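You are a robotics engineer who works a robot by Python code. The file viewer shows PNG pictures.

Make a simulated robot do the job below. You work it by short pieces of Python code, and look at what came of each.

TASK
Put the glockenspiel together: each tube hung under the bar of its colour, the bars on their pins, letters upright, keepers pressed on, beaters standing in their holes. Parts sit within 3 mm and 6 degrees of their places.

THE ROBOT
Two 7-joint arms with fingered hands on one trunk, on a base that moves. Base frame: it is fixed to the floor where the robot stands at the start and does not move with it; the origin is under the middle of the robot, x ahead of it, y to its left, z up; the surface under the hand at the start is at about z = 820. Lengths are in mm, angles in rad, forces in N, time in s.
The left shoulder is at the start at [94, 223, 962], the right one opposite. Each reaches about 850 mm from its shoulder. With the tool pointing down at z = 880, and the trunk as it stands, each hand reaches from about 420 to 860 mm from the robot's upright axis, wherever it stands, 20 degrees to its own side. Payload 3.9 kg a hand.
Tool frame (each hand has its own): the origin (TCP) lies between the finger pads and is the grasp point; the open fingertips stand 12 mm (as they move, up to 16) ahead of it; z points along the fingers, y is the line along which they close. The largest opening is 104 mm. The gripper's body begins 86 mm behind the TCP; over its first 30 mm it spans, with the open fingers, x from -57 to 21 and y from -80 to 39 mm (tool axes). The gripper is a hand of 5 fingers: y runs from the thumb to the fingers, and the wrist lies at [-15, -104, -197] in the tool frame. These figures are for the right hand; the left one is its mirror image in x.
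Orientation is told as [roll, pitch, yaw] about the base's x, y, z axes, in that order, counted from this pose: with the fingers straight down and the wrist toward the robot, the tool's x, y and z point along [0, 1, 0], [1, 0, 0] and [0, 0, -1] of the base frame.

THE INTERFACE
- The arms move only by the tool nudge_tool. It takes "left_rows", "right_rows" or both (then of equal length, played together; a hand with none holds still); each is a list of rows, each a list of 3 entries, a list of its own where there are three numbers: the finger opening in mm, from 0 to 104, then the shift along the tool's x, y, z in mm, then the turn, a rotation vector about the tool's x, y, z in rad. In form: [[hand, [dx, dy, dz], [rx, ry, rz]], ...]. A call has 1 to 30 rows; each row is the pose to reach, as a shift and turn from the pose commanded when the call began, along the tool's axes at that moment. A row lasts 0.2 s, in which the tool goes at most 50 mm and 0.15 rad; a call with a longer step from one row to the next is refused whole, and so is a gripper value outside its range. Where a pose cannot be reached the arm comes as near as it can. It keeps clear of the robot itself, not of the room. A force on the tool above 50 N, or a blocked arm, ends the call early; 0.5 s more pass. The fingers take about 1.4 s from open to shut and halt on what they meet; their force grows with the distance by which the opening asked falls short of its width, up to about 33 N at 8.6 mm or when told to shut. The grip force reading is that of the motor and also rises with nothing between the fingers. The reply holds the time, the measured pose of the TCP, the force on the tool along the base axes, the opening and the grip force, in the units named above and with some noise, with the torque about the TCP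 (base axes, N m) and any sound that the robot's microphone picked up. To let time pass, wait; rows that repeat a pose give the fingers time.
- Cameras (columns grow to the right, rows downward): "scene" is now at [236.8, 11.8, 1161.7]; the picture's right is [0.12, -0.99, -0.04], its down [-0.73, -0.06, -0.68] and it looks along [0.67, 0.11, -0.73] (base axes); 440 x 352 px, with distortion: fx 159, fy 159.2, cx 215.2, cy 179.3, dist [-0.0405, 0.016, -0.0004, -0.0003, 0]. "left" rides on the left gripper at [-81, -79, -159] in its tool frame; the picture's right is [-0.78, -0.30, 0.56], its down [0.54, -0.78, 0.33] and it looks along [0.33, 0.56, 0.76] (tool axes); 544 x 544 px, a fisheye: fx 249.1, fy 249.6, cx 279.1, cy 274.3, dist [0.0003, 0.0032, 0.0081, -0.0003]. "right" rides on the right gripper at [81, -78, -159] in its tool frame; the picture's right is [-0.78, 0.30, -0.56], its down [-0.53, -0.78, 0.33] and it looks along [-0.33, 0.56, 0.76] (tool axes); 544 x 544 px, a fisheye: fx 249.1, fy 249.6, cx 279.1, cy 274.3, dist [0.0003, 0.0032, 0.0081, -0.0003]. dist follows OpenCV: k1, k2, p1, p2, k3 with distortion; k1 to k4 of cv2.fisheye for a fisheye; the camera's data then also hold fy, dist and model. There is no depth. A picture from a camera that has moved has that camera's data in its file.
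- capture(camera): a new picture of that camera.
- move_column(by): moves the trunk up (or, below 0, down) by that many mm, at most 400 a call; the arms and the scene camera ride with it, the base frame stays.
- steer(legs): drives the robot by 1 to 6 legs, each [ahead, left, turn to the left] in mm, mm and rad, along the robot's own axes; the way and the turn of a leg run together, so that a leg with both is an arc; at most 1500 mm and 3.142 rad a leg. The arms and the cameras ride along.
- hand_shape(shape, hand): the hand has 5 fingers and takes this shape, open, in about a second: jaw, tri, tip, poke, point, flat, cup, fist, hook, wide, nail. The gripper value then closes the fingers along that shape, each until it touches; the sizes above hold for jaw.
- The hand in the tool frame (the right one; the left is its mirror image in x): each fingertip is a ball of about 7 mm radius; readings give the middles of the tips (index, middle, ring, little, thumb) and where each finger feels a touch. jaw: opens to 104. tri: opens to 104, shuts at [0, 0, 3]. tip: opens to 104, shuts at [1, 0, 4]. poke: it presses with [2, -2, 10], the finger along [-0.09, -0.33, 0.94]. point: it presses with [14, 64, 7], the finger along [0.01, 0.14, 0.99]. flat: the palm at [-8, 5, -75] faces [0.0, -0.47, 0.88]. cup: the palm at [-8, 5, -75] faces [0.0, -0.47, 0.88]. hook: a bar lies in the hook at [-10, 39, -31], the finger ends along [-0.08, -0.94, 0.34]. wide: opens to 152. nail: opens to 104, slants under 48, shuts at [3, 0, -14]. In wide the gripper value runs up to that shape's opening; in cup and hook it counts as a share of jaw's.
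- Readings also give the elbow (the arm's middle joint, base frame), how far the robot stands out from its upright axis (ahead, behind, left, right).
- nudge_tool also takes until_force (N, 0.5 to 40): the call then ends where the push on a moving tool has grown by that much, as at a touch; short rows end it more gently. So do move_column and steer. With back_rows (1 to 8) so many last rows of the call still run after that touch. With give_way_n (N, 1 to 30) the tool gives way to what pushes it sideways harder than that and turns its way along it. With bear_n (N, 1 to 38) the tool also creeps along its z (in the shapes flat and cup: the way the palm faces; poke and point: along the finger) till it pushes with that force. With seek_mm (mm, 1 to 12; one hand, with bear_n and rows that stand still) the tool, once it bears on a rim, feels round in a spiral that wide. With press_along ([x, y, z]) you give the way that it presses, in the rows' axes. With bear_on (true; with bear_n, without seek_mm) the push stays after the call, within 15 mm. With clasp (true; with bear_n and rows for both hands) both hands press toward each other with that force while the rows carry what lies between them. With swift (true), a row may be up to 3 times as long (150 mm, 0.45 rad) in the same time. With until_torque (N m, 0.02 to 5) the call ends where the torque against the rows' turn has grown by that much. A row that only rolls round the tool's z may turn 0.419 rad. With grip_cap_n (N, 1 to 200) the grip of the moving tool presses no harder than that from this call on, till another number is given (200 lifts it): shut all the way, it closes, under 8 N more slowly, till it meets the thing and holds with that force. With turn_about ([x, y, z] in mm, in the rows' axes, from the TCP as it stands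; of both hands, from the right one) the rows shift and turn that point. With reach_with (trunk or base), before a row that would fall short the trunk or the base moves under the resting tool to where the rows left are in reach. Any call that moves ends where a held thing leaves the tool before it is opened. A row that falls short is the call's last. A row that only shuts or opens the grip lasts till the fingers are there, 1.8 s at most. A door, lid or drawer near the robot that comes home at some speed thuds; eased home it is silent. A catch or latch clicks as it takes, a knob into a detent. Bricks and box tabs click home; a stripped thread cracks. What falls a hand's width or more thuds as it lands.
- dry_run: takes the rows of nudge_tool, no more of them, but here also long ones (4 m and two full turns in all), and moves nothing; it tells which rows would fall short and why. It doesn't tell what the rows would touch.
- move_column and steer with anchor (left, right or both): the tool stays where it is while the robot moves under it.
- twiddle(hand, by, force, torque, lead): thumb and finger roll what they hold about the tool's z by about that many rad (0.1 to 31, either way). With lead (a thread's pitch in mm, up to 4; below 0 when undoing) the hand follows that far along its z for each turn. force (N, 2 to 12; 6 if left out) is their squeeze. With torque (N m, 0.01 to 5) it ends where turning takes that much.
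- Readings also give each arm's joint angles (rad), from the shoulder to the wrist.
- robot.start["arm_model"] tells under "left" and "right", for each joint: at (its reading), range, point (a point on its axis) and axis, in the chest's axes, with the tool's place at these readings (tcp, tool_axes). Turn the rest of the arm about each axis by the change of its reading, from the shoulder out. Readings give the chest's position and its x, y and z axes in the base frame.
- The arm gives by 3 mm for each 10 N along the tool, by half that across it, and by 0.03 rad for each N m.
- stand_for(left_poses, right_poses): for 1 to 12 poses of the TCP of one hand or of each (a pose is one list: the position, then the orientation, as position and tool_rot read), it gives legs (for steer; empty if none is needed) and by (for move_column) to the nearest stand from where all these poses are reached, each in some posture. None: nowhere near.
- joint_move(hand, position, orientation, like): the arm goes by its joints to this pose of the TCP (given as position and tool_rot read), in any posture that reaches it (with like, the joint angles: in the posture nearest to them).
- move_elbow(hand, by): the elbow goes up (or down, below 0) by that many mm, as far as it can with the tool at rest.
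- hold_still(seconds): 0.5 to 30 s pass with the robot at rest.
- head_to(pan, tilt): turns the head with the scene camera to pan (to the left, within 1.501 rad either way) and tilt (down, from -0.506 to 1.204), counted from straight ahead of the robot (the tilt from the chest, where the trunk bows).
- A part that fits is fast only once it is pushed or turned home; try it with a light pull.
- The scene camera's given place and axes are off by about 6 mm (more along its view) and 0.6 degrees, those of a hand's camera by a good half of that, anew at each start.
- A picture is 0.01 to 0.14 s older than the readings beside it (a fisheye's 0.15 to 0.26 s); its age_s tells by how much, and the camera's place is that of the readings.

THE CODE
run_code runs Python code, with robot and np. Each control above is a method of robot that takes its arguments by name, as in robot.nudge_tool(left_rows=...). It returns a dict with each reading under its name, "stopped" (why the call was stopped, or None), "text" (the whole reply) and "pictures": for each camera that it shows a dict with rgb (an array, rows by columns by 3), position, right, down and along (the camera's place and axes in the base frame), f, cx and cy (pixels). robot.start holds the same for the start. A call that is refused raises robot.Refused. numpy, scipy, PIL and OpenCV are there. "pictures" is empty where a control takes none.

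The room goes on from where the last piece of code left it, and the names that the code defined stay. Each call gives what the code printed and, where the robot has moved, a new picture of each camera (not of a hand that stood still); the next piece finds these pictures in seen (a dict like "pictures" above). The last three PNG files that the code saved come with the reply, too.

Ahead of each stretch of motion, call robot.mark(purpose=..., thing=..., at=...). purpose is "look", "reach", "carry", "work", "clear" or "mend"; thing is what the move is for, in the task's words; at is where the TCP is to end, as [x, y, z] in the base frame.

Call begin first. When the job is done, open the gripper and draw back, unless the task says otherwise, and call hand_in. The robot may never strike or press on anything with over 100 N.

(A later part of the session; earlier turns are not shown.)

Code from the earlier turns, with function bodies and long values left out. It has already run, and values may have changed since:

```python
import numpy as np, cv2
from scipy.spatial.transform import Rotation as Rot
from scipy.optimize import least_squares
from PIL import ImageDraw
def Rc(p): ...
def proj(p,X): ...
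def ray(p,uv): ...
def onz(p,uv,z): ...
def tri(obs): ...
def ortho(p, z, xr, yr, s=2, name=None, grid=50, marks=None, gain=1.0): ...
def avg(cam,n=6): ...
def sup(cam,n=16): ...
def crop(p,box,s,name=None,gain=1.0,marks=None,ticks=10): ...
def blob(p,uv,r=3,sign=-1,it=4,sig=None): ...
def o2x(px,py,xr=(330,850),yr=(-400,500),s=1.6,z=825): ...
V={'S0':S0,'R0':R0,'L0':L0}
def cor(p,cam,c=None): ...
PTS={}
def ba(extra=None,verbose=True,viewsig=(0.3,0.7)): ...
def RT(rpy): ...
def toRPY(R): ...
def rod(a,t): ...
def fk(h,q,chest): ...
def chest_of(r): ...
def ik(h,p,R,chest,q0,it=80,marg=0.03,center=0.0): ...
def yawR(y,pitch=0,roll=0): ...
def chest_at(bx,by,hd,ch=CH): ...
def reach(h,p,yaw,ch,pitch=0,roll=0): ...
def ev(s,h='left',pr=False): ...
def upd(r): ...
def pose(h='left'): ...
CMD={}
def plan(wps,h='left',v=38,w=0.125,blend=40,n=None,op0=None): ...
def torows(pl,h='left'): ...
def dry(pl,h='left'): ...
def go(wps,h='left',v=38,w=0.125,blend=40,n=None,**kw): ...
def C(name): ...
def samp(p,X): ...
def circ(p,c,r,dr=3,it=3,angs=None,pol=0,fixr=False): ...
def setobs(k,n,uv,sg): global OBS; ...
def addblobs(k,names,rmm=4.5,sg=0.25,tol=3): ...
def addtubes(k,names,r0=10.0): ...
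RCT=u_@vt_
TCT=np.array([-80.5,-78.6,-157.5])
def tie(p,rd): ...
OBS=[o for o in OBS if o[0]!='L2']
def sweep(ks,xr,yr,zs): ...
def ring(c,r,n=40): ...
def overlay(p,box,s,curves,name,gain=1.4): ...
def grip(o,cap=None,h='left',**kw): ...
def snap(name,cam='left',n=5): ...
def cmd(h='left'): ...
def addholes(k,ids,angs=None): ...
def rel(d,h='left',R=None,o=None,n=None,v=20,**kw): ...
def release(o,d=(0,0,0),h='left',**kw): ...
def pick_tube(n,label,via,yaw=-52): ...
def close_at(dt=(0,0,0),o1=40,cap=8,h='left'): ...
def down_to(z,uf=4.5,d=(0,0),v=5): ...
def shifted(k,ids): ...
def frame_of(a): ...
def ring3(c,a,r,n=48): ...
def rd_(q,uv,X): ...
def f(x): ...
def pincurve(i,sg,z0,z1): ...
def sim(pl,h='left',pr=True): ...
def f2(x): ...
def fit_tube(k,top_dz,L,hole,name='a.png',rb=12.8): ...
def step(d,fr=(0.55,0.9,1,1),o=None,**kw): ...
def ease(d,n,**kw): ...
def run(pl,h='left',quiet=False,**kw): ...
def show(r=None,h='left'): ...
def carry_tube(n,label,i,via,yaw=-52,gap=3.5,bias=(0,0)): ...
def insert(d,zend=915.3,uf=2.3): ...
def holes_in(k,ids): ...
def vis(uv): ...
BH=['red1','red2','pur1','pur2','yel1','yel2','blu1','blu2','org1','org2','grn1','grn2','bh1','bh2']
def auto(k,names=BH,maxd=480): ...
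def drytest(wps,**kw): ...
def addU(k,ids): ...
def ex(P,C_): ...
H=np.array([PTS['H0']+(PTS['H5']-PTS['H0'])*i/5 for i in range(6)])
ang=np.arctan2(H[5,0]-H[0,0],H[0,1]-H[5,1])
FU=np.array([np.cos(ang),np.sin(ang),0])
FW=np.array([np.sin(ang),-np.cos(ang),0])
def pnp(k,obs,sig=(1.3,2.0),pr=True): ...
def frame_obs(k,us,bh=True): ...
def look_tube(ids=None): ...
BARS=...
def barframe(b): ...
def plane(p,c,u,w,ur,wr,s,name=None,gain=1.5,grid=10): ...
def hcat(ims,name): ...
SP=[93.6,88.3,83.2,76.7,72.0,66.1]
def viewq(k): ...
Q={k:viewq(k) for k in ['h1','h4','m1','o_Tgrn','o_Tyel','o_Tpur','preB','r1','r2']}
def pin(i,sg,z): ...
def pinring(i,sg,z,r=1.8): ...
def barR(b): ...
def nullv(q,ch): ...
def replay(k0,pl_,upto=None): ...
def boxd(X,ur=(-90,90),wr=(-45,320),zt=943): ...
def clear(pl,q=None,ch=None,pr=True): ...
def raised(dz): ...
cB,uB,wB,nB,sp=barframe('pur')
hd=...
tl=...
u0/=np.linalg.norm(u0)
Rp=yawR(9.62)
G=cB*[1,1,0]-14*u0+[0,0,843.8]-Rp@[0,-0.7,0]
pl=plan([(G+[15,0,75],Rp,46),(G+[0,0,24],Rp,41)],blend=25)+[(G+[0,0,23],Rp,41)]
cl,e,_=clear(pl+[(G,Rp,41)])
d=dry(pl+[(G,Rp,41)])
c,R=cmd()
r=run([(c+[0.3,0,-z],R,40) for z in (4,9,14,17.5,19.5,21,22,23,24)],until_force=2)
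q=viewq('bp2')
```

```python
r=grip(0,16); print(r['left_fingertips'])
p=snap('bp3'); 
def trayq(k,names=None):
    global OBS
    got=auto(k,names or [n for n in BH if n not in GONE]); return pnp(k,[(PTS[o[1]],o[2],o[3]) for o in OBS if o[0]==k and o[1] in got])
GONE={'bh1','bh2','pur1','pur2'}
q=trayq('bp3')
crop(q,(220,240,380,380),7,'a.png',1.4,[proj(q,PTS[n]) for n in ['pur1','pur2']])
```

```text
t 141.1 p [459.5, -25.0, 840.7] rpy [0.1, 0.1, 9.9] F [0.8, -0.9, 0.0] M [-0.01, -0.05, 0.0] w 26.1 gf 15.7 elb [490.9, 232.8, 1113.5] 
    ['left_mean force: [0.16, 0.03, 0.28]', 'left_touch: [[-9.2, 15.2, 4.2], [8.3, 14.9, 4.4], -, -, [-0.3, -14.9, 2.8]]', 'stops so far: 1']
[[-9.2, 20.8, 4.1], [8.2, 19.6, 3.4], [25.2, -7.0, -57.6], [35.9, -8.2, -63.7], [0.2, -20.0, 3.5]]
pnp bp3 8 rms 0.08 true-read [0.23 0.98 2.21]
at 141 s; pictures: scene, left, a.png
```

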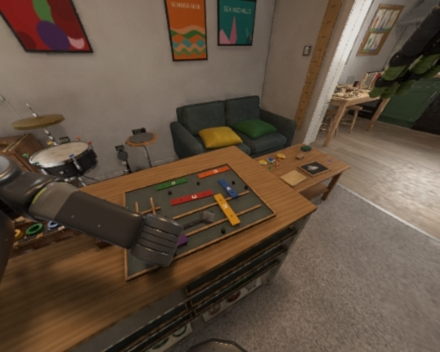

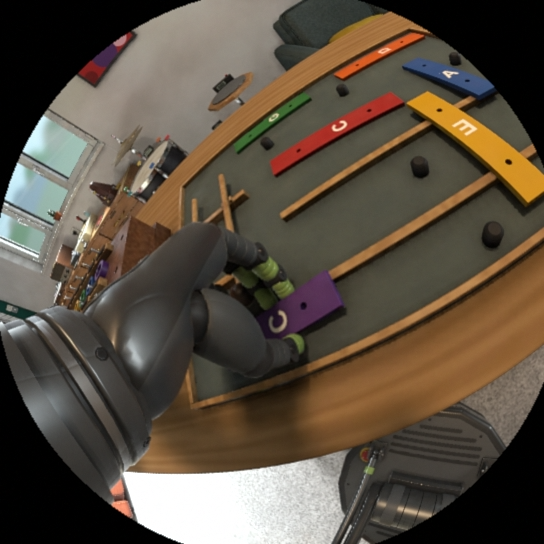

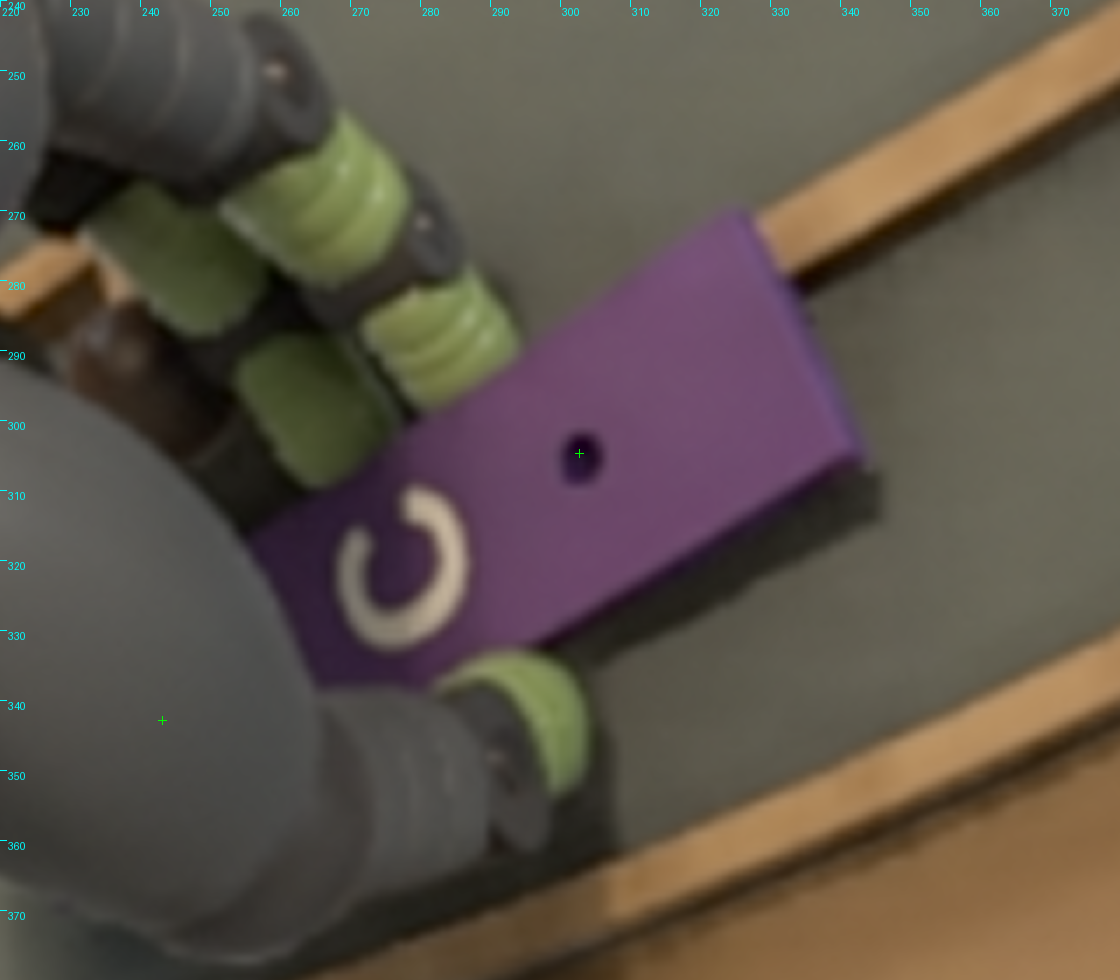

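```python
FR=['bh1','bh2','H0','H1','H2','H3','H5','U1','U2','U3','U4','U5']
GONE={'bh1','bh2'}; qb2=trayq('b2'); GONE={'bh1','bh2','pur1','pur2'}
A=[];Bp=[]
for n in ['bh1','bh2']:
    X=onz(qb2,blob(qb2,proj(qb2,PTS[n]+[3,-2,0]),5.5,it=8),PTS[n][2]); A.append(PTS[n]);Bp.append(X); print(n,X-PTS[n])
for i in [5,4]:
    X,rr,e=circ(qb2,PTS['U%d'%i]+[3,-2,0],10.7,dr=4,pol=1); A.append(PTS['U%d'%i]);Bp.append(X); print(i,X-PTS['U%d'%i],rr,e)
def move_frame(A,Bp,rot=True):
    global H,FU,FW,ang,OBS
    A=np.array(A);Bp=np.array(Bp); a=A.mean(0); b=Bp.mean(0); a_=(A-a)[:,:2]; b_=(Bp-b)[:,:2]
    th=np.arctan2((a_[:,0]*b_[:,1]-a_[:,1]*b_[:,0]).sum(),(a_*b_).sum()) if rot else 0; Rz=Rot.from_euler('z',th).as_matrix(); b[2]=a[2]
    print('frame moved',b-a,np.degrees(th))
    for n in FR+['U0']:
        if n in PTS: PTS[n]=Rz@(PTS[n]-a)+b
    H=(H-a)@Rz.T+b; FU=Rz@FU; FW=Rz@FW; ang+=th
move_frame(A,Bp); OBS=[o for o in OBS if o[1] not in FR]
BL={'red':170,'org':160.5,'yel':151.5,'grn':139.5,'blu':131,'pur':120}
def letter_c(p,c,Rb):
    us=np.arange(-21,5,0.25); ws=np.arange(-11.5,11.6,0.25); Wg,Ug=np.meshgrid(ws,us)
    a=samp(p,c+Ug[...,None]*Rb[:,0]+Wg[...,None]*Rb[:,1]); g=a.min(2)/a.max(2)
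    lo=np.percentile(g,25); hi=np.percentile(g,92); wt=np.clip((g-lo)/(hi-lo)-0.35,0,0.3)
    return np.array([(wt*Ug).sum(),(wt*Wg).sum()])/wt.sum()
def edge1(p,X0,dirv,rng=3.0):
    t=np.arange(-rng,rng+.01,0.1); a=samp(p,(X0+np.outer(t,dirv))[None])[0]; a=cv2.GaussianBlur(a[None],(9,1),2)[0]
    g=np.linalg.norm(np.gradient(a,axis=0),axis=1); thr=0.55*g.max()
    for j in range(2,len(t)-2):
        if g[j]>=thr and g[j]>=g[j-1] and g[j]>=g[j+1]: return t[j]
    return None
def bar_feats(p,b,c,Rb,ulim):
    sp=SP[BARS[b][2]]; u,w=Rb[:,0],Rb[:,1]; F={}
    X=c-u*sp/2; d=np.linalg.norm(X-p['position']); F['hole']=(np.array([-sp/2,0]),blob(p,proj(p,X),4.8*p['f']/d,it=8),0.12)
    lc=letter_c(p,c,Rb); F['let']=(np.array([-8.,0]),proj(p,c+lc[0]*u+lc[1]*w),0.15)
    for s in (-1,1):
        for uu in np.arange(-BL[b]/2+5,ulim,6):
            t=edge1(p,c+uu*u+s*15*w,s*w)
            if t is not None: F[('s',s,round(uu))]=(np.array([uu,s*15.]),proj(p,c+uu*u+s*(15+t)*w),0.4)
    for ww in (-10,-5,0,5,10):
        t=edge1(p,c-u*BL[b]/2+ww*w,-u)
        if t is not None: F[('e',ww)]=(np.array([-BL[b]/2,ww]),proj(p,c-u*(BL[b]/2+t)+ww*w),0.4)
    return F
def onplane(p,uv,c,Rb):
    r_=ray(p,uv); n=Rb[:,2]; X=p['position']+r_*((c-p['position'])@n)/(r_@n); return (X-c)@Rb[:,:2]
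REF={}
def bar_ref(q,b,ug):
    c,u,w,nn,sp=barframe(b); Rb=barR(b)
    F=bar_feats(q,b,c,Rb,ug-20); REF[b]={k:onplane(q,v[1],c,Rb) for k,v in F.items()}; REF[b]['ulim']=ug-20
    print({k:np.round(v-F[k][0],1).tolist() for k,v in REF[b].items() if k in('hole','let')})
def toolcam(k):
    q=dict(V[k]); q['position']=TCT; q['right'],q['down'],q['along']=RCT; return cor(q,'left')
def bar_fit(k,b,c0,R0_,sig,name=None):
    # pose of the bar in the tool frame; turns about the TCP
    p=toolcam(k); x=np.zeros(6); piv=np.array([0,0,3.5])
    def ps(x): dR=Rot.from_rotvec(np.radians(x[3:])).as_matrix(); return dR@(c0-piv)+piv+x[:3],dR@R0_
    for it in range(4):
        c,Rb=ps(x); F=bar_feats(p,b,c,Rb,REF[b]['ulim'])
        def f(x):
            c,Rb=ps(x); r_=[]
            for kk,v in F.items():
                if kk not in REF[b]: continue
                e=(onplane(p,v[1],c,Rb)-REF[b][kk])/v[2]
                r_+=list(e) if isinstance(kk,str) else [e[1] if kk[0]=='s' else e[0]]
            return np.concatenate([r_,x/np.array(sig)])
        s=least_squares(f,x,loss='soft_l1'); x=s.x
    c,Rb=ps(x); print('bar',k,'change',x,'cost %.1f'%s.cost,'c',c,'rot',np.degrees(Rot.from_matrix(Rb).as_rotvec()))
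    return c,Rb
qr=viewq('bp2'); bar_ref(qr,'pur',-14)
cB,uB,wB,nB,sp=barframe('pur'); c_t=q['R'].T@(cB-q['P']); R_t=q['R'].T@barR('pur'); print(c_t)
c_t,R_t=bar_fit('bp3','pur',c_t,R_t,[1.5,2,0.3,0.5,0.3,2])
```

```text
pnp b2 7 rms 0.08 true-read [-1.73  1.98  2.5 ]
bh1 [ 3.23 -1.8   0.  ]
bh2 [ 3.37 -1.9   0.  ]
5 [ 2.74 -1.23  0.  ] 10.80965263369086 0.18073384811477755
4 [ 2.3  -1.14  0.  ] 10.841992255538191 0.13140183426868263
frame moved [ 2.91 -1.52  0.  ] 0.4242709191826946
{'hole': [-0.3, 0.3], 'let': [0.6, 0.1]}
[13.5  -0.96  2.27]
bar bp3 change [ 0.46 -2.3  -0.16 -0.14  0.03 -2.68] cost 20.1 c [13.9  -3.89  2.1 ] rot [-0.27 -5.25 -2.31]
at 141 s; pictures: none, as the robot has not moved
```

```python
c_t0=q['R'].T@(cB-q['P']); R_t0=q['R'].T@barR('pur')
def dbg(p,b,c,Rb):
    F=bar_feats(p,b,c,Rb,REF[b]['ulim']); im=plane(p,c,Rb[:,0],Rb[:,1],(-BL[b]/2-8,30),(-25,25),9); d=ImageDraw.Draw(im)
    for k,v in F.items():
        a=onplane(p,v[1],c,Rb); x,y=(a[1]+25)*9,(30-a[0])*9; d.ellipse([x-2,y-2,x+2,y+2],fill=(0,255,0))
    return im
hcat([dbg(qr,'pur',cB,barR('pur')),dbg(toolcam('bp3'),'pur',c_t0,R_t0),dbg(toolcam('bp3'),'pur',c_t,R_t)],'a.png')
```

```text
at 141 s; pictures: a.png
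```

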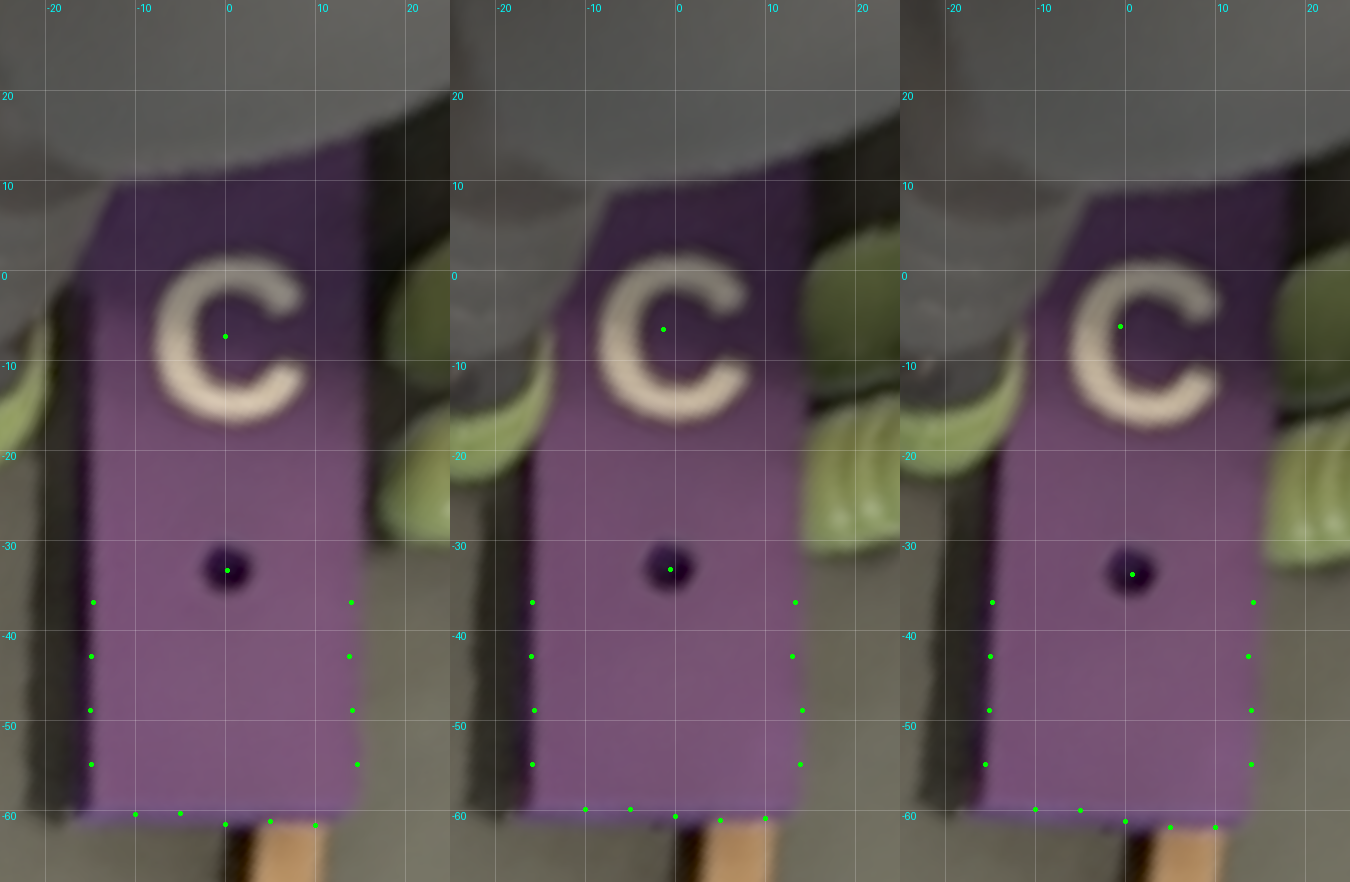

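```python
LT={}
def lpatch(p,c,Rb,du=0,dw=0):
    us=np.arange(-21,5,0.4)+du; ws=np.arange(-12,12.1,0.4)+dw; Wg,Ug=np.meshgrid(ws,us)
    a=samp(p,c+Ug[...,None]*Rb[:,0]+Wg[...,None]*Rb[:,1]); g=np.log(np.clip(a.min(2),1,None)+8)
    return cv2.GaussianBlur(g,(0,0),1)-cv2.GaussianBlur(g,(0,0),4),g
def letter_c(p,c,Rb,b):
    T_,M=LT[b]
    def f(x):
        a=lpatch(p,c,Rb,*x)[0][M]; a=a-a.mean(); return a/np.linalg.norm(a)-T_
    g=min(((np.sum(f((i,j))**2),i,j) for i in (-3,-1.5,0,1.5,3) for j in (-3,-1.5,0,1.5,3)))
    s=least_squares(f,np.array(g[1:],float)+10,diff_step=None,method='trf',x_scale=1,jac=lambda x:np.stack([(f(x-10+d)-f(x-10-d))/0.4 for d in np.eye(2)*0.2],1),) if False else None
    x=np.array(g[1:],float)
    for it in range(8):
        J=np.stack([(f(x+d)-f(x-d))/0.5 for d in np.eye(2)*0.25],1); x=x-np.linalg.lstsq(J,f(x),rcond=None)[0]
    return x+[-8,0]
def bar_feats(p,b,c,Rb,ulim):
    sp=SP[BARS[b][2]]; u,w=Rb[:,0],Rb[:,1]; F={}
    X=c-u*sp/2; d=np.linalg.norm(X-p['position']); F['hole']=(np.array([-sp/2,0]),blob(p,proj(p,X),4.8*p['f']/d,it=8),0.15)
    lc=letter_c(p,c,Rb,b); F['let']=(np.array([-8.,0]),proj(p,c+lc[0]*u+lc[1]*w),0.12)
    for s in (-1,1):
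        for uu in np.arange(-BL[b]/2+5,ulim+(8 if s<0 else 0),4):
            t=edge1(p,c+uu*u+s*15*w,s*w)
            if t is not None: F[('s',s,round(uu))]=(np.array([uu,s*15.]),proj(p,c+uu*u+s*(15+t)*w),0.3 if s<0 else 0.6)
    return F
def bar_ref(q,b,ug,c=None,Rb=None):
    c=barframe(b)[0] if c is None else c; Rb=barR(b) if Rb is None else Rb
    a,g=lpatch(q,c,Rb); m=np.zeros(g.shape,np.uint8); m[8:-7,7:-7]=1; M=cv2.dilate(((a>0.25*a[m>0].max())&(m>0)).astype(np.uint8),np.ones((9,9)))>0
    t=a[M]-a[M].mean(); LT[b]=(t/np.linalg.norm(t),M)
    F=bar_feats(q,b,c,Rb,ug-20); REF[b]={k:onplane(q,v[1],c,Rb) for k,v in F.items()}; REF[b]['ulim']=ug-20
    print({k:np.round(v-F[k][0],1).tolist() for k,v in REF[b].items() if k in('hole','let')},[round(v[1],1) for k,v in REF[b].items() if k[:2]==('s',-1)])
bar_ref(qr,'pur',-14)
c_t,R_t=bar_fit('bp3','pur',c_t0,R_t0,[1.5,2,0.3,0.5,0.3,2])
hcat([dbg(qr,'pur',cB,barR('pur')),dbg(toolcam('bp3'),'pur',c_t,R_t)],'a.png')
```

```text
{'hole': [-0.3, 0.3], 'let': [-0.0, 0.0]} [np.float64(-14.8), np.float64(-14.7), np.float64(-14.8), np.float64(-14.8), np.float64(-14.9), np.float64(-15.0), np.float64(-14.5), np.float64(-14.8)]
bar bp3 change [ 0.11 -0.78 -0.05 -0.15 -0.01  0.26] cost 3.1 c [13.61 -1.68  2.22] rot [-0.15 -5.29  0.63]
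at 141 s; pictures: a.png
```

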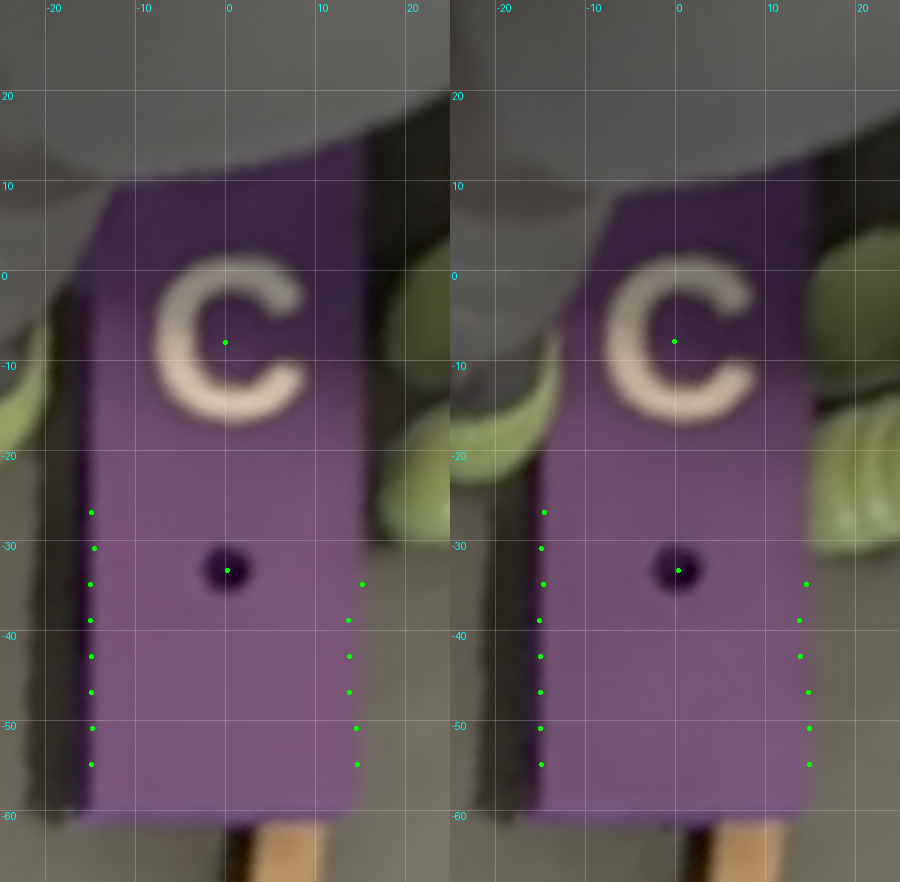

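```python
def bar_target(i,c_t,R_t,ztop):
    Rw=np.stack([FU,FW,[0,0,-1.]],1); R=Rw@R_t.T; cw=H[i]*[1,1,0]+[0,0,ztop]; return cw-R@c_t,R
def pin_obs(p,ids,skip=()):
    ob=[]
    for i in ids:
        for sg,z,du,dw in [(-1,927.3,0.25,0.28),(1,935.7,0.4,0)]:
            if (i,sg) in skip: continue
            X=pin(i,sg,z)+du*FU+dw*FW; uv=proj(p,X); d=np.linalg.norm(X-p['position'])
            if not vis(uv) or d>320: continue
            u2=blob(p,uv,4.0*p['f']/d,sign=1,it=6); g=cv2.getRectSubPix(p['rgb'].astype(np.float32),(1,1),tuple(map(float,u2)))[0,0]
            if np.linalg.norm(u2-uv)<3 and g.min()>85 and g.min()>0.7*g.max(): ob.append((X,u2,0.35))
    return ob
def look_bar(b,name='a.png',sig=(0.5,0.7,0.3,0.7,3,1.0),us=None):
    global c_t,R_t
    i=BARS[b][2]; k='o_'+b; snap(k); free=[j for j in range(6) if j not in DONE and j!=i]
    ob=frame_obs(k,free if us is None else us); q0=pnp(k,ob,pr=False) if ob else C(k)
    ob+=pin_obs(q0,free); ob+=done_obs(q0); q=pnp(k,ob)
    c_t,R_t=bar_fit(k,b,c_t,R_t,sig)
    cw=q['P']+q['R']@c_t; Rw=q['R']@R_t; out=[]
    for sg in (1,-1):
        hb=cw+sg*Rw[:,0]*SP[i]/2+Rw[:,2]*4.7; d=pin(i,sg,937 if sg>0 else 928.6)-hb; out.append(d)
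        print('far ' if sg>0 else 'near','pin-hole: u %.2f w %.2f z %.2f'%(d@FU,d@FW,d[2]))
    Pt,Rt=bar_target(i,c_t,R_t,cw[2]); dR=Rt@q['R'].T
    BS.update(q=q,dP=Pt-q['P'],dR=dR,ztop=cw[2],far=out[0],near=out[1]); print('dP',BS['dP'],'dR',np.degrees(Rot.from_matrix(dR).as_rotvec()),'true-cmd',q['P']-cmd()[0])
    cv=[ring3(cw+sg*Rw[:,0]*SP[i]/2,Rw[:,2]+[1e-3,0,0],2.75,16) for sg in (1,-1)]+[[cw+Rw[:,0]*a+Rw[:,1]*s*15 for a in np.linspace(-BL[b]/2,BL[b]/2,40)] for s in (1,-1)]
    cv+=[pinring(j,sg,z) for j in range(6) for sg,z in ((1,935.7),(-1,927.3))]
    overlay(q,(210,190,420,450),5,cv,name); return q
def done_obs(p): return []
BS={};DONE=set()
Pt,Rt=bar_target(5,c_t,R_t,954); c,R=cmd()
pl=plan([(c+[0,0,8],R,0)],n=2); CMD_=CMD['left']; CMD['left']=(pl[-1][0],R)
pl+=plan([(c+[8,5,75],R,0),((550,120,985),yawR(-45),0),(Pt*[1,1,0]+[0,0,983],Rt,0),(Pt+[0,0,1.5],Rt,0)],blend=25,v=36,w=0.115)+[(Pt,Rt,0)]; CMD['left']=CMD_
print(len(pl)); cl,e,_=clear(pl); d=dry(pl)
if cl>105 and 'every row' in d['text']:
    robot.mark(purpose='carry',thing='purple bar',at=bar_target(5,c_t,R_t,926)[0].round().tolist())
    r=run(pl); look_bar('pur')
```

```text
21
elbow clearance (164, array([ 489.,  235., 1114.]), array([460., -25., 847.])) min z 1052 ik err 0.0 end q [2.21, 1.66, -1.72, 1.74, 2.03, -1.43, -0.88] [ 305.  461. 1052.]
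dry: every row is in reach
left fingertips at the last pose, as now bent (base frame): [[574.0, 214.0, 948.0], [590.0, 217.0, 950.0], [597.0, 245.0, 1013.0], [607.0, 248.0, 1020.0], [576.0, 255.0, 950.0]]
t 146.4 p [579.8, 236.0, 954.1] rpy [5.4, -0.1, -81.0] F [0.5, 0.3, -0.2] M [0.03, 0.01, 0.06] w 24.3 gf 15.6 elb [304.4, 459.8, 1045.2] 
    ['left_touch: [[-7.8, 14.1, 4.1], [9.1, 14.1, 4.8], -, -, [-0.5, -16.3, 2.7]]', 'stops so far: 1']
Traceback (most recent call last):
  File "code78", line 37, in <module>
    r=run(pl); look_bar('pur')
               ~~~~~~~~^^^^^^^
  File "code78", line 17, in look_bar
    ob=frame_obs(k,free if us is None else us); q0=pnp(k,ob,pr=False) if ob else C(k)
  File "code62", line 16, in frame_obs
    if not vis(proj(p,PTS['U%d'%i])): continue
                      ~~~^^^^^^^^^
KeyError: 'U0'
at 146 s; pictures: scene, left
```

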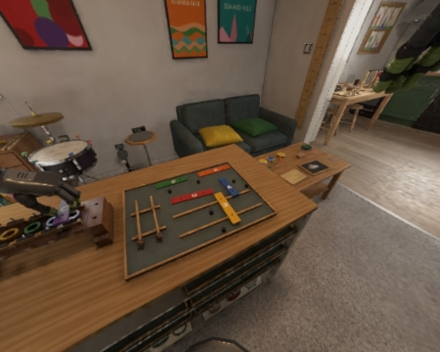

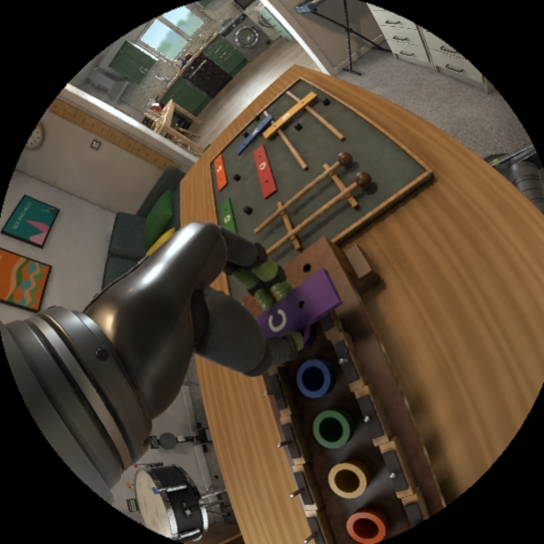

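```python
PTS['U0']=H[0]+[0,0,11.15]
k='o_pur'; p=C(k); print(auto(k,[n for n in BH if n not in GONE]))
qq=pnp(k,[(PTS[o[1]],o[2],o[3]) for o in OBS if o[0]==k]+[(PTS['bh2'],blob(p,proj(p,PTS['bh2']),7,it=8),0.5)])
A=[];Bp=[]
for X,uv,sg in frame_obs(k,range(5))+pin_obs(qq,range(5)):
    Y=onz(qq,uv,X[2]); print(X.round(),'u %.2f w %.2f'%((Y-X)@FU,(Y-X)@FW)); A.append(X);Bp.append(Y)
crop(qq,(250,230,440,544),4.5,'a.png',1.5,[proj(qq,x) for x in A])
```

```text
[]
pnp o_pur 1 rms 0.13 true-read [-0.29  1.18 -0.87]
[567. 424. 916.] u 1.17 w -0.99
[575. 377. 916.] u 1.20 w -0.43
[580. 331. 916.] u 0.89 w -0.23
[587. 285. 916.] u 0.62 w 0.00
[573. 180. 905.] u 0.06 w 0.23
[534. 372. 927.] u 1.30 w -0.37
[616. 384. 936.] u 1.94 w -0.22
[544. 326. 927.] u 1.11 w -0.08
[620. 337. 936.] u 1.15 w 0.20
[553. 280. 927.] u 0.14 w 0.95
[624. 290. 936.] u 0.96 w 0.57
at 146 s; pictures: a.png
```

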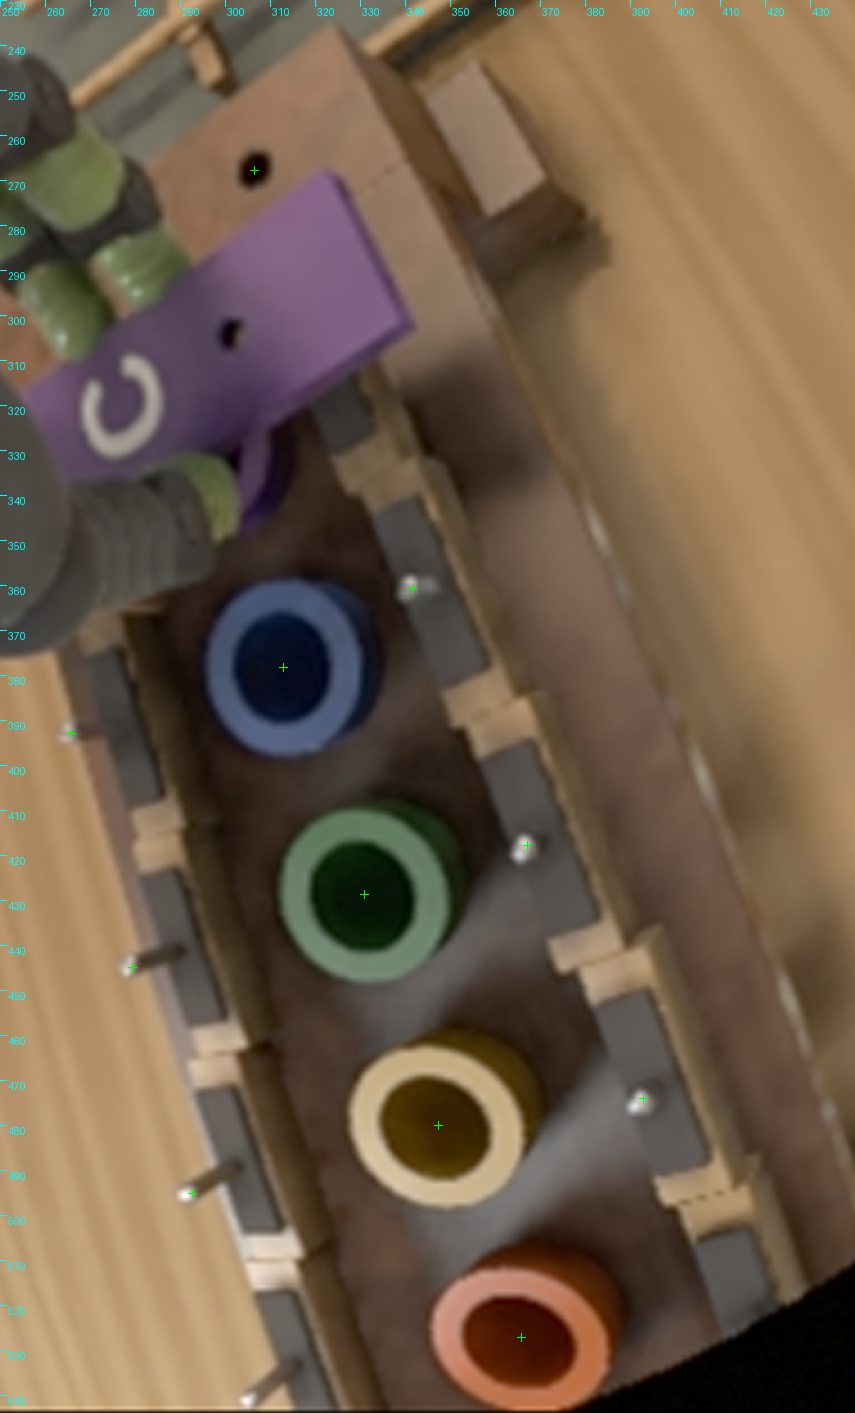

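```python
move_frame(A,Bp); q=look_bar('pur')
```

```text
frame moved [0.94 0.17 0.  ] -0.2941157617684481
pnp o_pur 11 rms 0.37 true-read [ 0.26  1.33 -1.71]
bar o_pur change [ 0.19  1.09 -0.07 -0.01 -5.18  0.64] cost 22.4 c [13.88 -0.44  3.39] rot [ -0.16 -10.47   1.26]
far  pin-hole: u 1.58 w 1.34 z -5.76
near pin-hole: u 1.33 w 1.66 z -19.95
dP [ 1.13 -1.46 -1.25] dR [ 1.04 -4.93  0.26] true-cmd [-1.31  2.63 -2.56]
at 146 s; pictures: a.png
```

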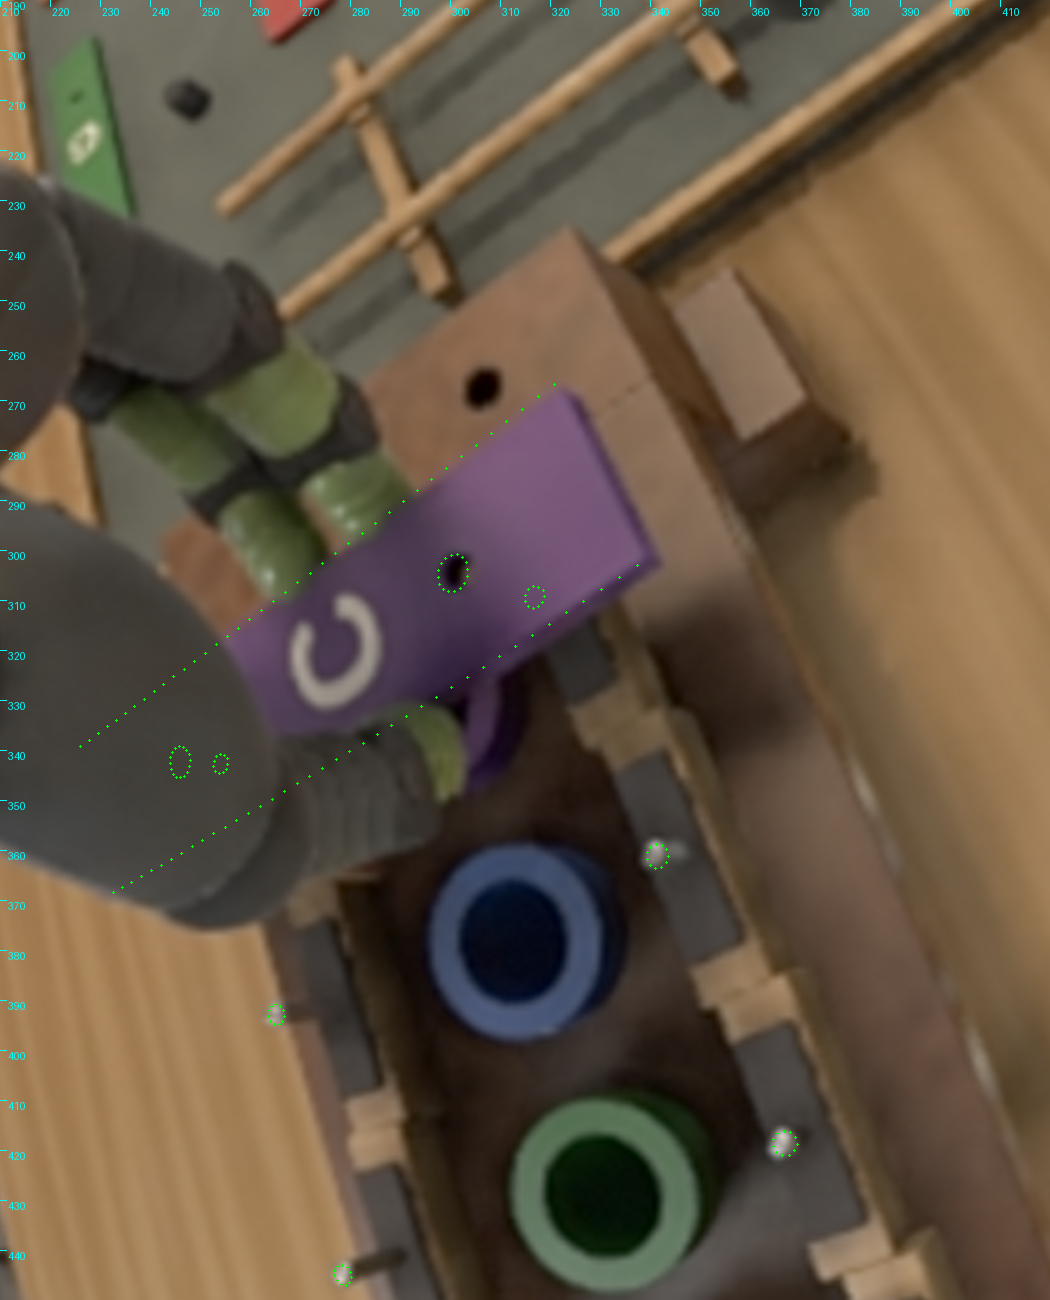

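```python
def edge1(p,X0,dirv,rng=2.5,thr=0.55):
    t=np.arange(-rng,rng+.01,0.1); a=samp(p,(X0+np.outer(t,dirv))[None])[0]; a=cv2.GaussianBlur(a[None],(9,1),2)[0]
    g=np.linalg.norm(np.gradient(a,axis=0),axis=1); th=thr*g.max()
    for j in range(2,len(t)-2):
        if g[j]>=th and g[j]>=g[j-1] and g[j]>=g[j+1]: return t[j]
    return None
def hole_c(p,X,u,w,r0=2.75):
    for it in range(3):
        pts=[]
        for a in np.linspace(0,2*np.pi,24,endpoint=False):
            e=np.cos(a)*u+np.sin(a)*w; t=edge1(p,X+r0*e,-e,2.2,0.5)
            if t is not None: pts.append((r0-t)*np.array([np.cos(a),np.sin(a)]))
        pts=np.array(pts); s=least_squares(lambda x:np.linalg.norm(pts-x[:2],axis=1)-x[2],[0,0,r0],loss='cauchy',f_scale=0.2); X=X+s.x[0]*u+s.x[1]*w
    return X,s.x[2]
def bar_feats(p,b,c,Rb,ulim):
    sp=SP[BARS[b][2]]; u,w=Rb[:,0],Rb[:,1]; F={}
    X,rr=hole_c(p,c-u*sp/2,u,w); F['hole']=(np.array([-sp/2,0]),proj(p,X),0.15)
    lc=letter_c(p,c,Rb,b); F['let']=(np.array([-8.,0]),proj(p,c+lc[0]*u+lc[1]*w),0.12)
    for s in (-1,1):
        for uu in np.arange(-BL[b]/2+4,ulim+(8 if s<0 else 0),4):
            t=edge1(p,c+uu*u+s*15*w,s*w)
            if t is not None: F[('s',s,round(uu))]=(np.array([uu,s*15.]),proj(p,c+uu*u+s*(15+t)*w),0.4 if s<0 else 0.7)
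    for ww in (-11,-7,-3,1,5,9):
        t=edge1(p,c-u*BL[b]/2+ww*w,-u,thr=0.35)
        if t is not None: F[('e',ww)]=(np.array([-BL[b]/2,ww]),proj(p,c-u*(BL[b]/2+t)+ww*w),0.5)
    return F
bar_ref0=bar_ref
def bar_ref(q,b,ug,c=None,Rb=None):
    bar_ref0(q,b,ug,c,Rb); R_=REF[b]; ul=R_['ulim']
    m={s:np.median([v[1] for k,v in R_.items() if k[:2]==('s',s)]) for s in (-1,1)}; me=[round(v[0],1) for k,v in R_.items() if k[0]=='e']; print(m,me)
    for s in (-1,1):
        for uu in np.arange(-BL[b]/2+4,ul+8,4): R_[('s',s,round(uu))]=np.array([uu,m[s]])
    for ww in (-11,-7,-3,1,5,9): R_[('e',ww)]=np.array([-BL[b]/2+0.1,ww])
bar_ref(qr,'pur',-14)
c_g,R_g=bar_fit('bp3','pur',c_t0,R_t0,[1.5,2,0.3,0.5,0.3,2])
c_t,R_t=c_g,R_g; q=look_bar('pur',sig=(0.5,0.7,0.5,1.0,3,1.0))
hcat([dbg(qr,'pur',cB,barR('pur')),dbg(toolcam('bp3'),'pur',c_g,R_g),dbg(toolcam('o_pur'),'pur',c_t,R_t)],'b.png')
```

```text
{'hole': [-0.2, 0.1], 'let': [-0.0, 0.0]} [np.float64(-14.6), np.float64(-15.1), np.float64(-14.7), np.float64(-14.6), np.float64(-14.8), np.float64(-14.8), np.float64(-14.9), np.float64(-14.6)]
{-1: np.float64(-14.749999999968647), 1: np.float64(14.450000000005947)} [np.float64(-60.0), np.float64(-60.3), np.float64(-59.9), np.float64(-61.7), np.float64(-60.1), np.float64(-61.5)]
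bar bp3 change [-0.03 -0.89 -0.21  0.01  0.19  0.28] cost 7.5 c [13.47 -1.78  2.01] rot [ 0.02 -5.1   0.64]
pnp o_pur 11 rms 0.36 true-read [ 0.26  1.34 -1.72]
bar o_pur change [ 0.06  1.   -0.24  0.32 -3.16 -0.36] cost 8.9 c [13.58 -0.86  2.5 ] rot [ 0.3  -8.25  0.27]
far  pin-hole: u 1.70 w 2.39 z -7.86
near pin-hole: u 1.62 w 1.52 z -19.50
dP [ 1.6  -1.56 -0.68] dR [ 0.31 -2.8  -0.75] true-cmd [-1.31  2.63 -2.57]
at 146 s; pictures: a.png, b.png
```

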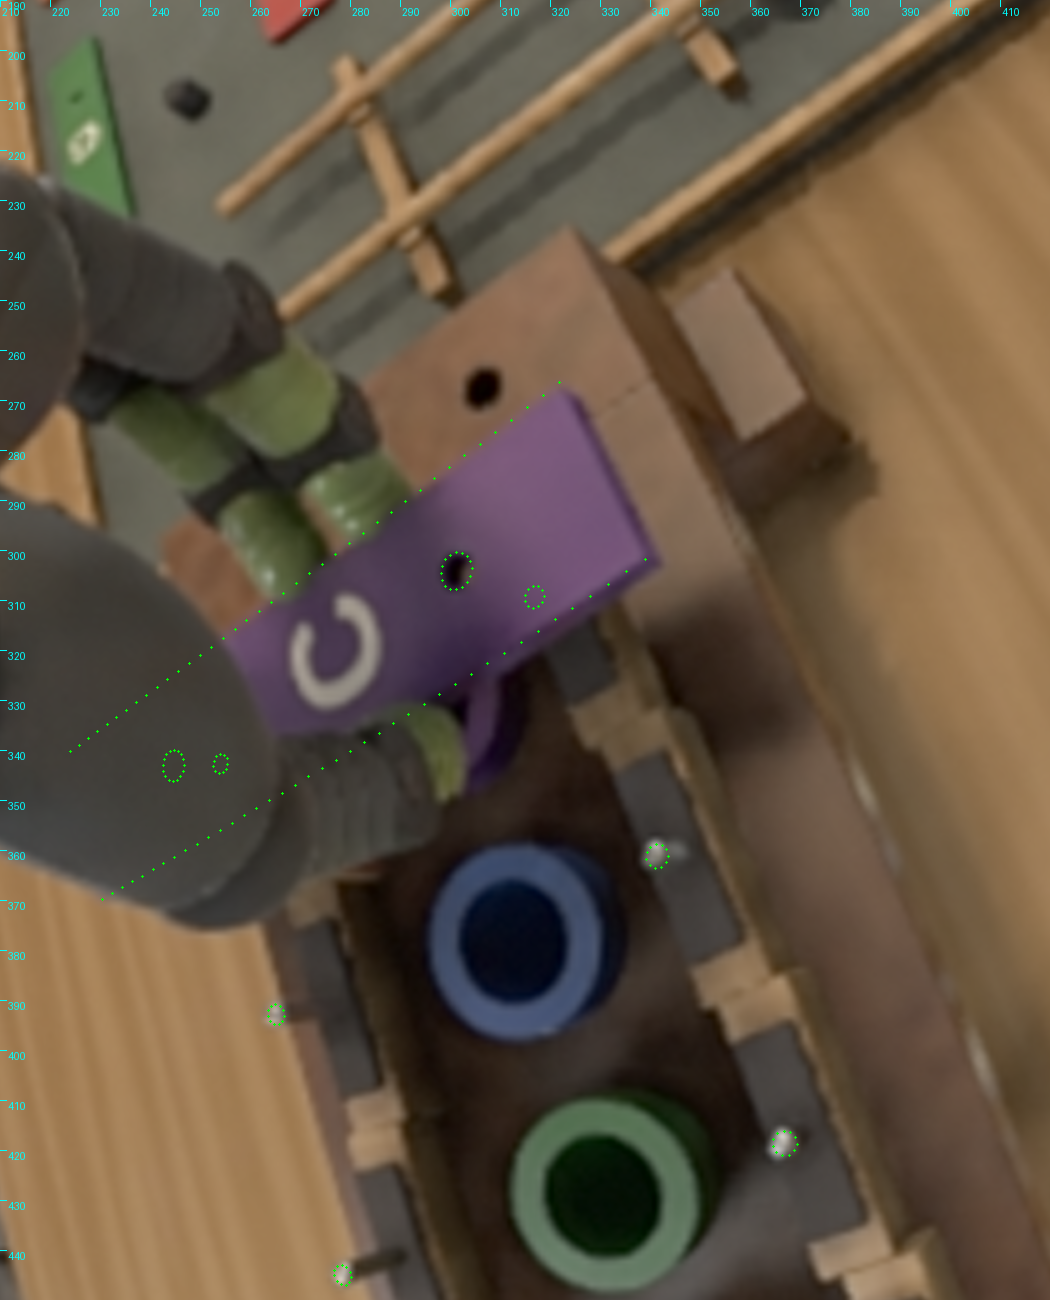

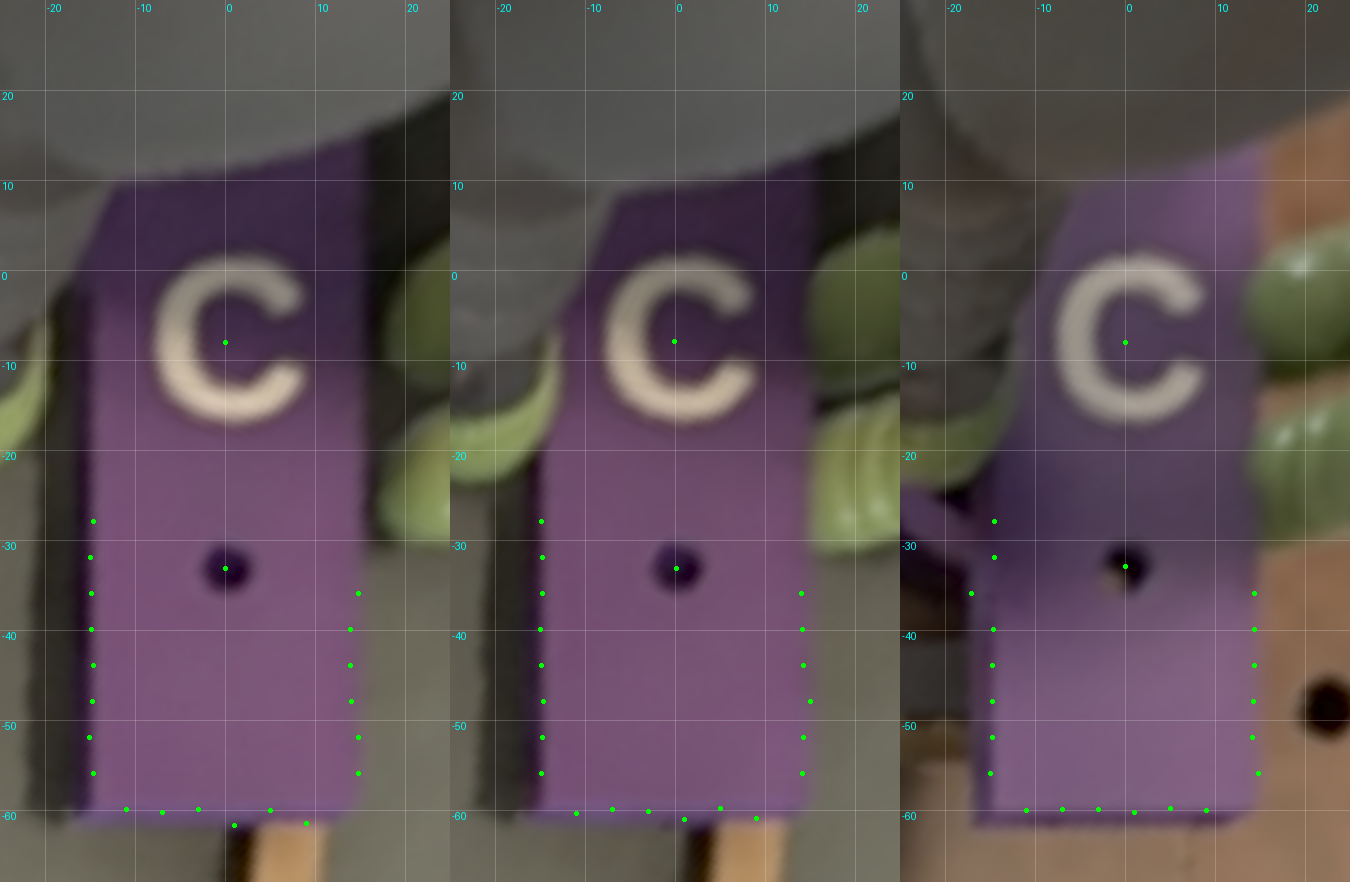

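```python
def bar_step(dz,frac=1.0,fr=(0.4,0.8,1,1),**kw):
    c,R=cmd(); rv=Rot.from_matrix(BS['dR']).as_rotvec(); d=BS['dP']*[frac,frac,1]+[0,0,dz]
    return run([(c+d*f,Rot.from_rotvec(rv*f).as_matrix()@R,0) for f in fr],**kw)
r=bar_step(945.0-BS['ztop'],0.85); c_t,R_t=c_g,R_g; q=look_bar('pur',sig=(0.5,0.7,0.5,1.0,3,1.0))
```

```text
t 147.2 p [579.9, 234.8, 946.2] rpy [8.0, -0.2, -81.5] F [0.3, -0.1, -0.6] M [0.0, 0.04, 0.0] w 24.3 gf 15.6 elb [294.6, 465.3, 1045.0] 
    ['left_touch: [[-8.1, 14.1, 4.3], [9.5, 13.5, 4.4], -, -, [0.2, -16.2, 3.3]]', 'stops so far: 1']
pnp o_pur 10 rms 0.40 true-read [1.01 0.47 0.07]
bar o_pur change [ 0.05  0.96 -0.25  0.03 -3.11 -0.35] cost 13.1 c [13.57 -0.9   2.49] rot [ 0.02 -8.2   0.3 ]
far  pin-hole: u 0.85 w -0.21 z -3.85
near pin-hole: u 0.85 w -0.40 z -12.52
dP [ 0.77  0.45 -0.06] dR [ 0.12 -0.22 -0.16] true-cmd [-1.82  1.9  -1.83]
at 147 s; pictures: scene, left, a.png
```

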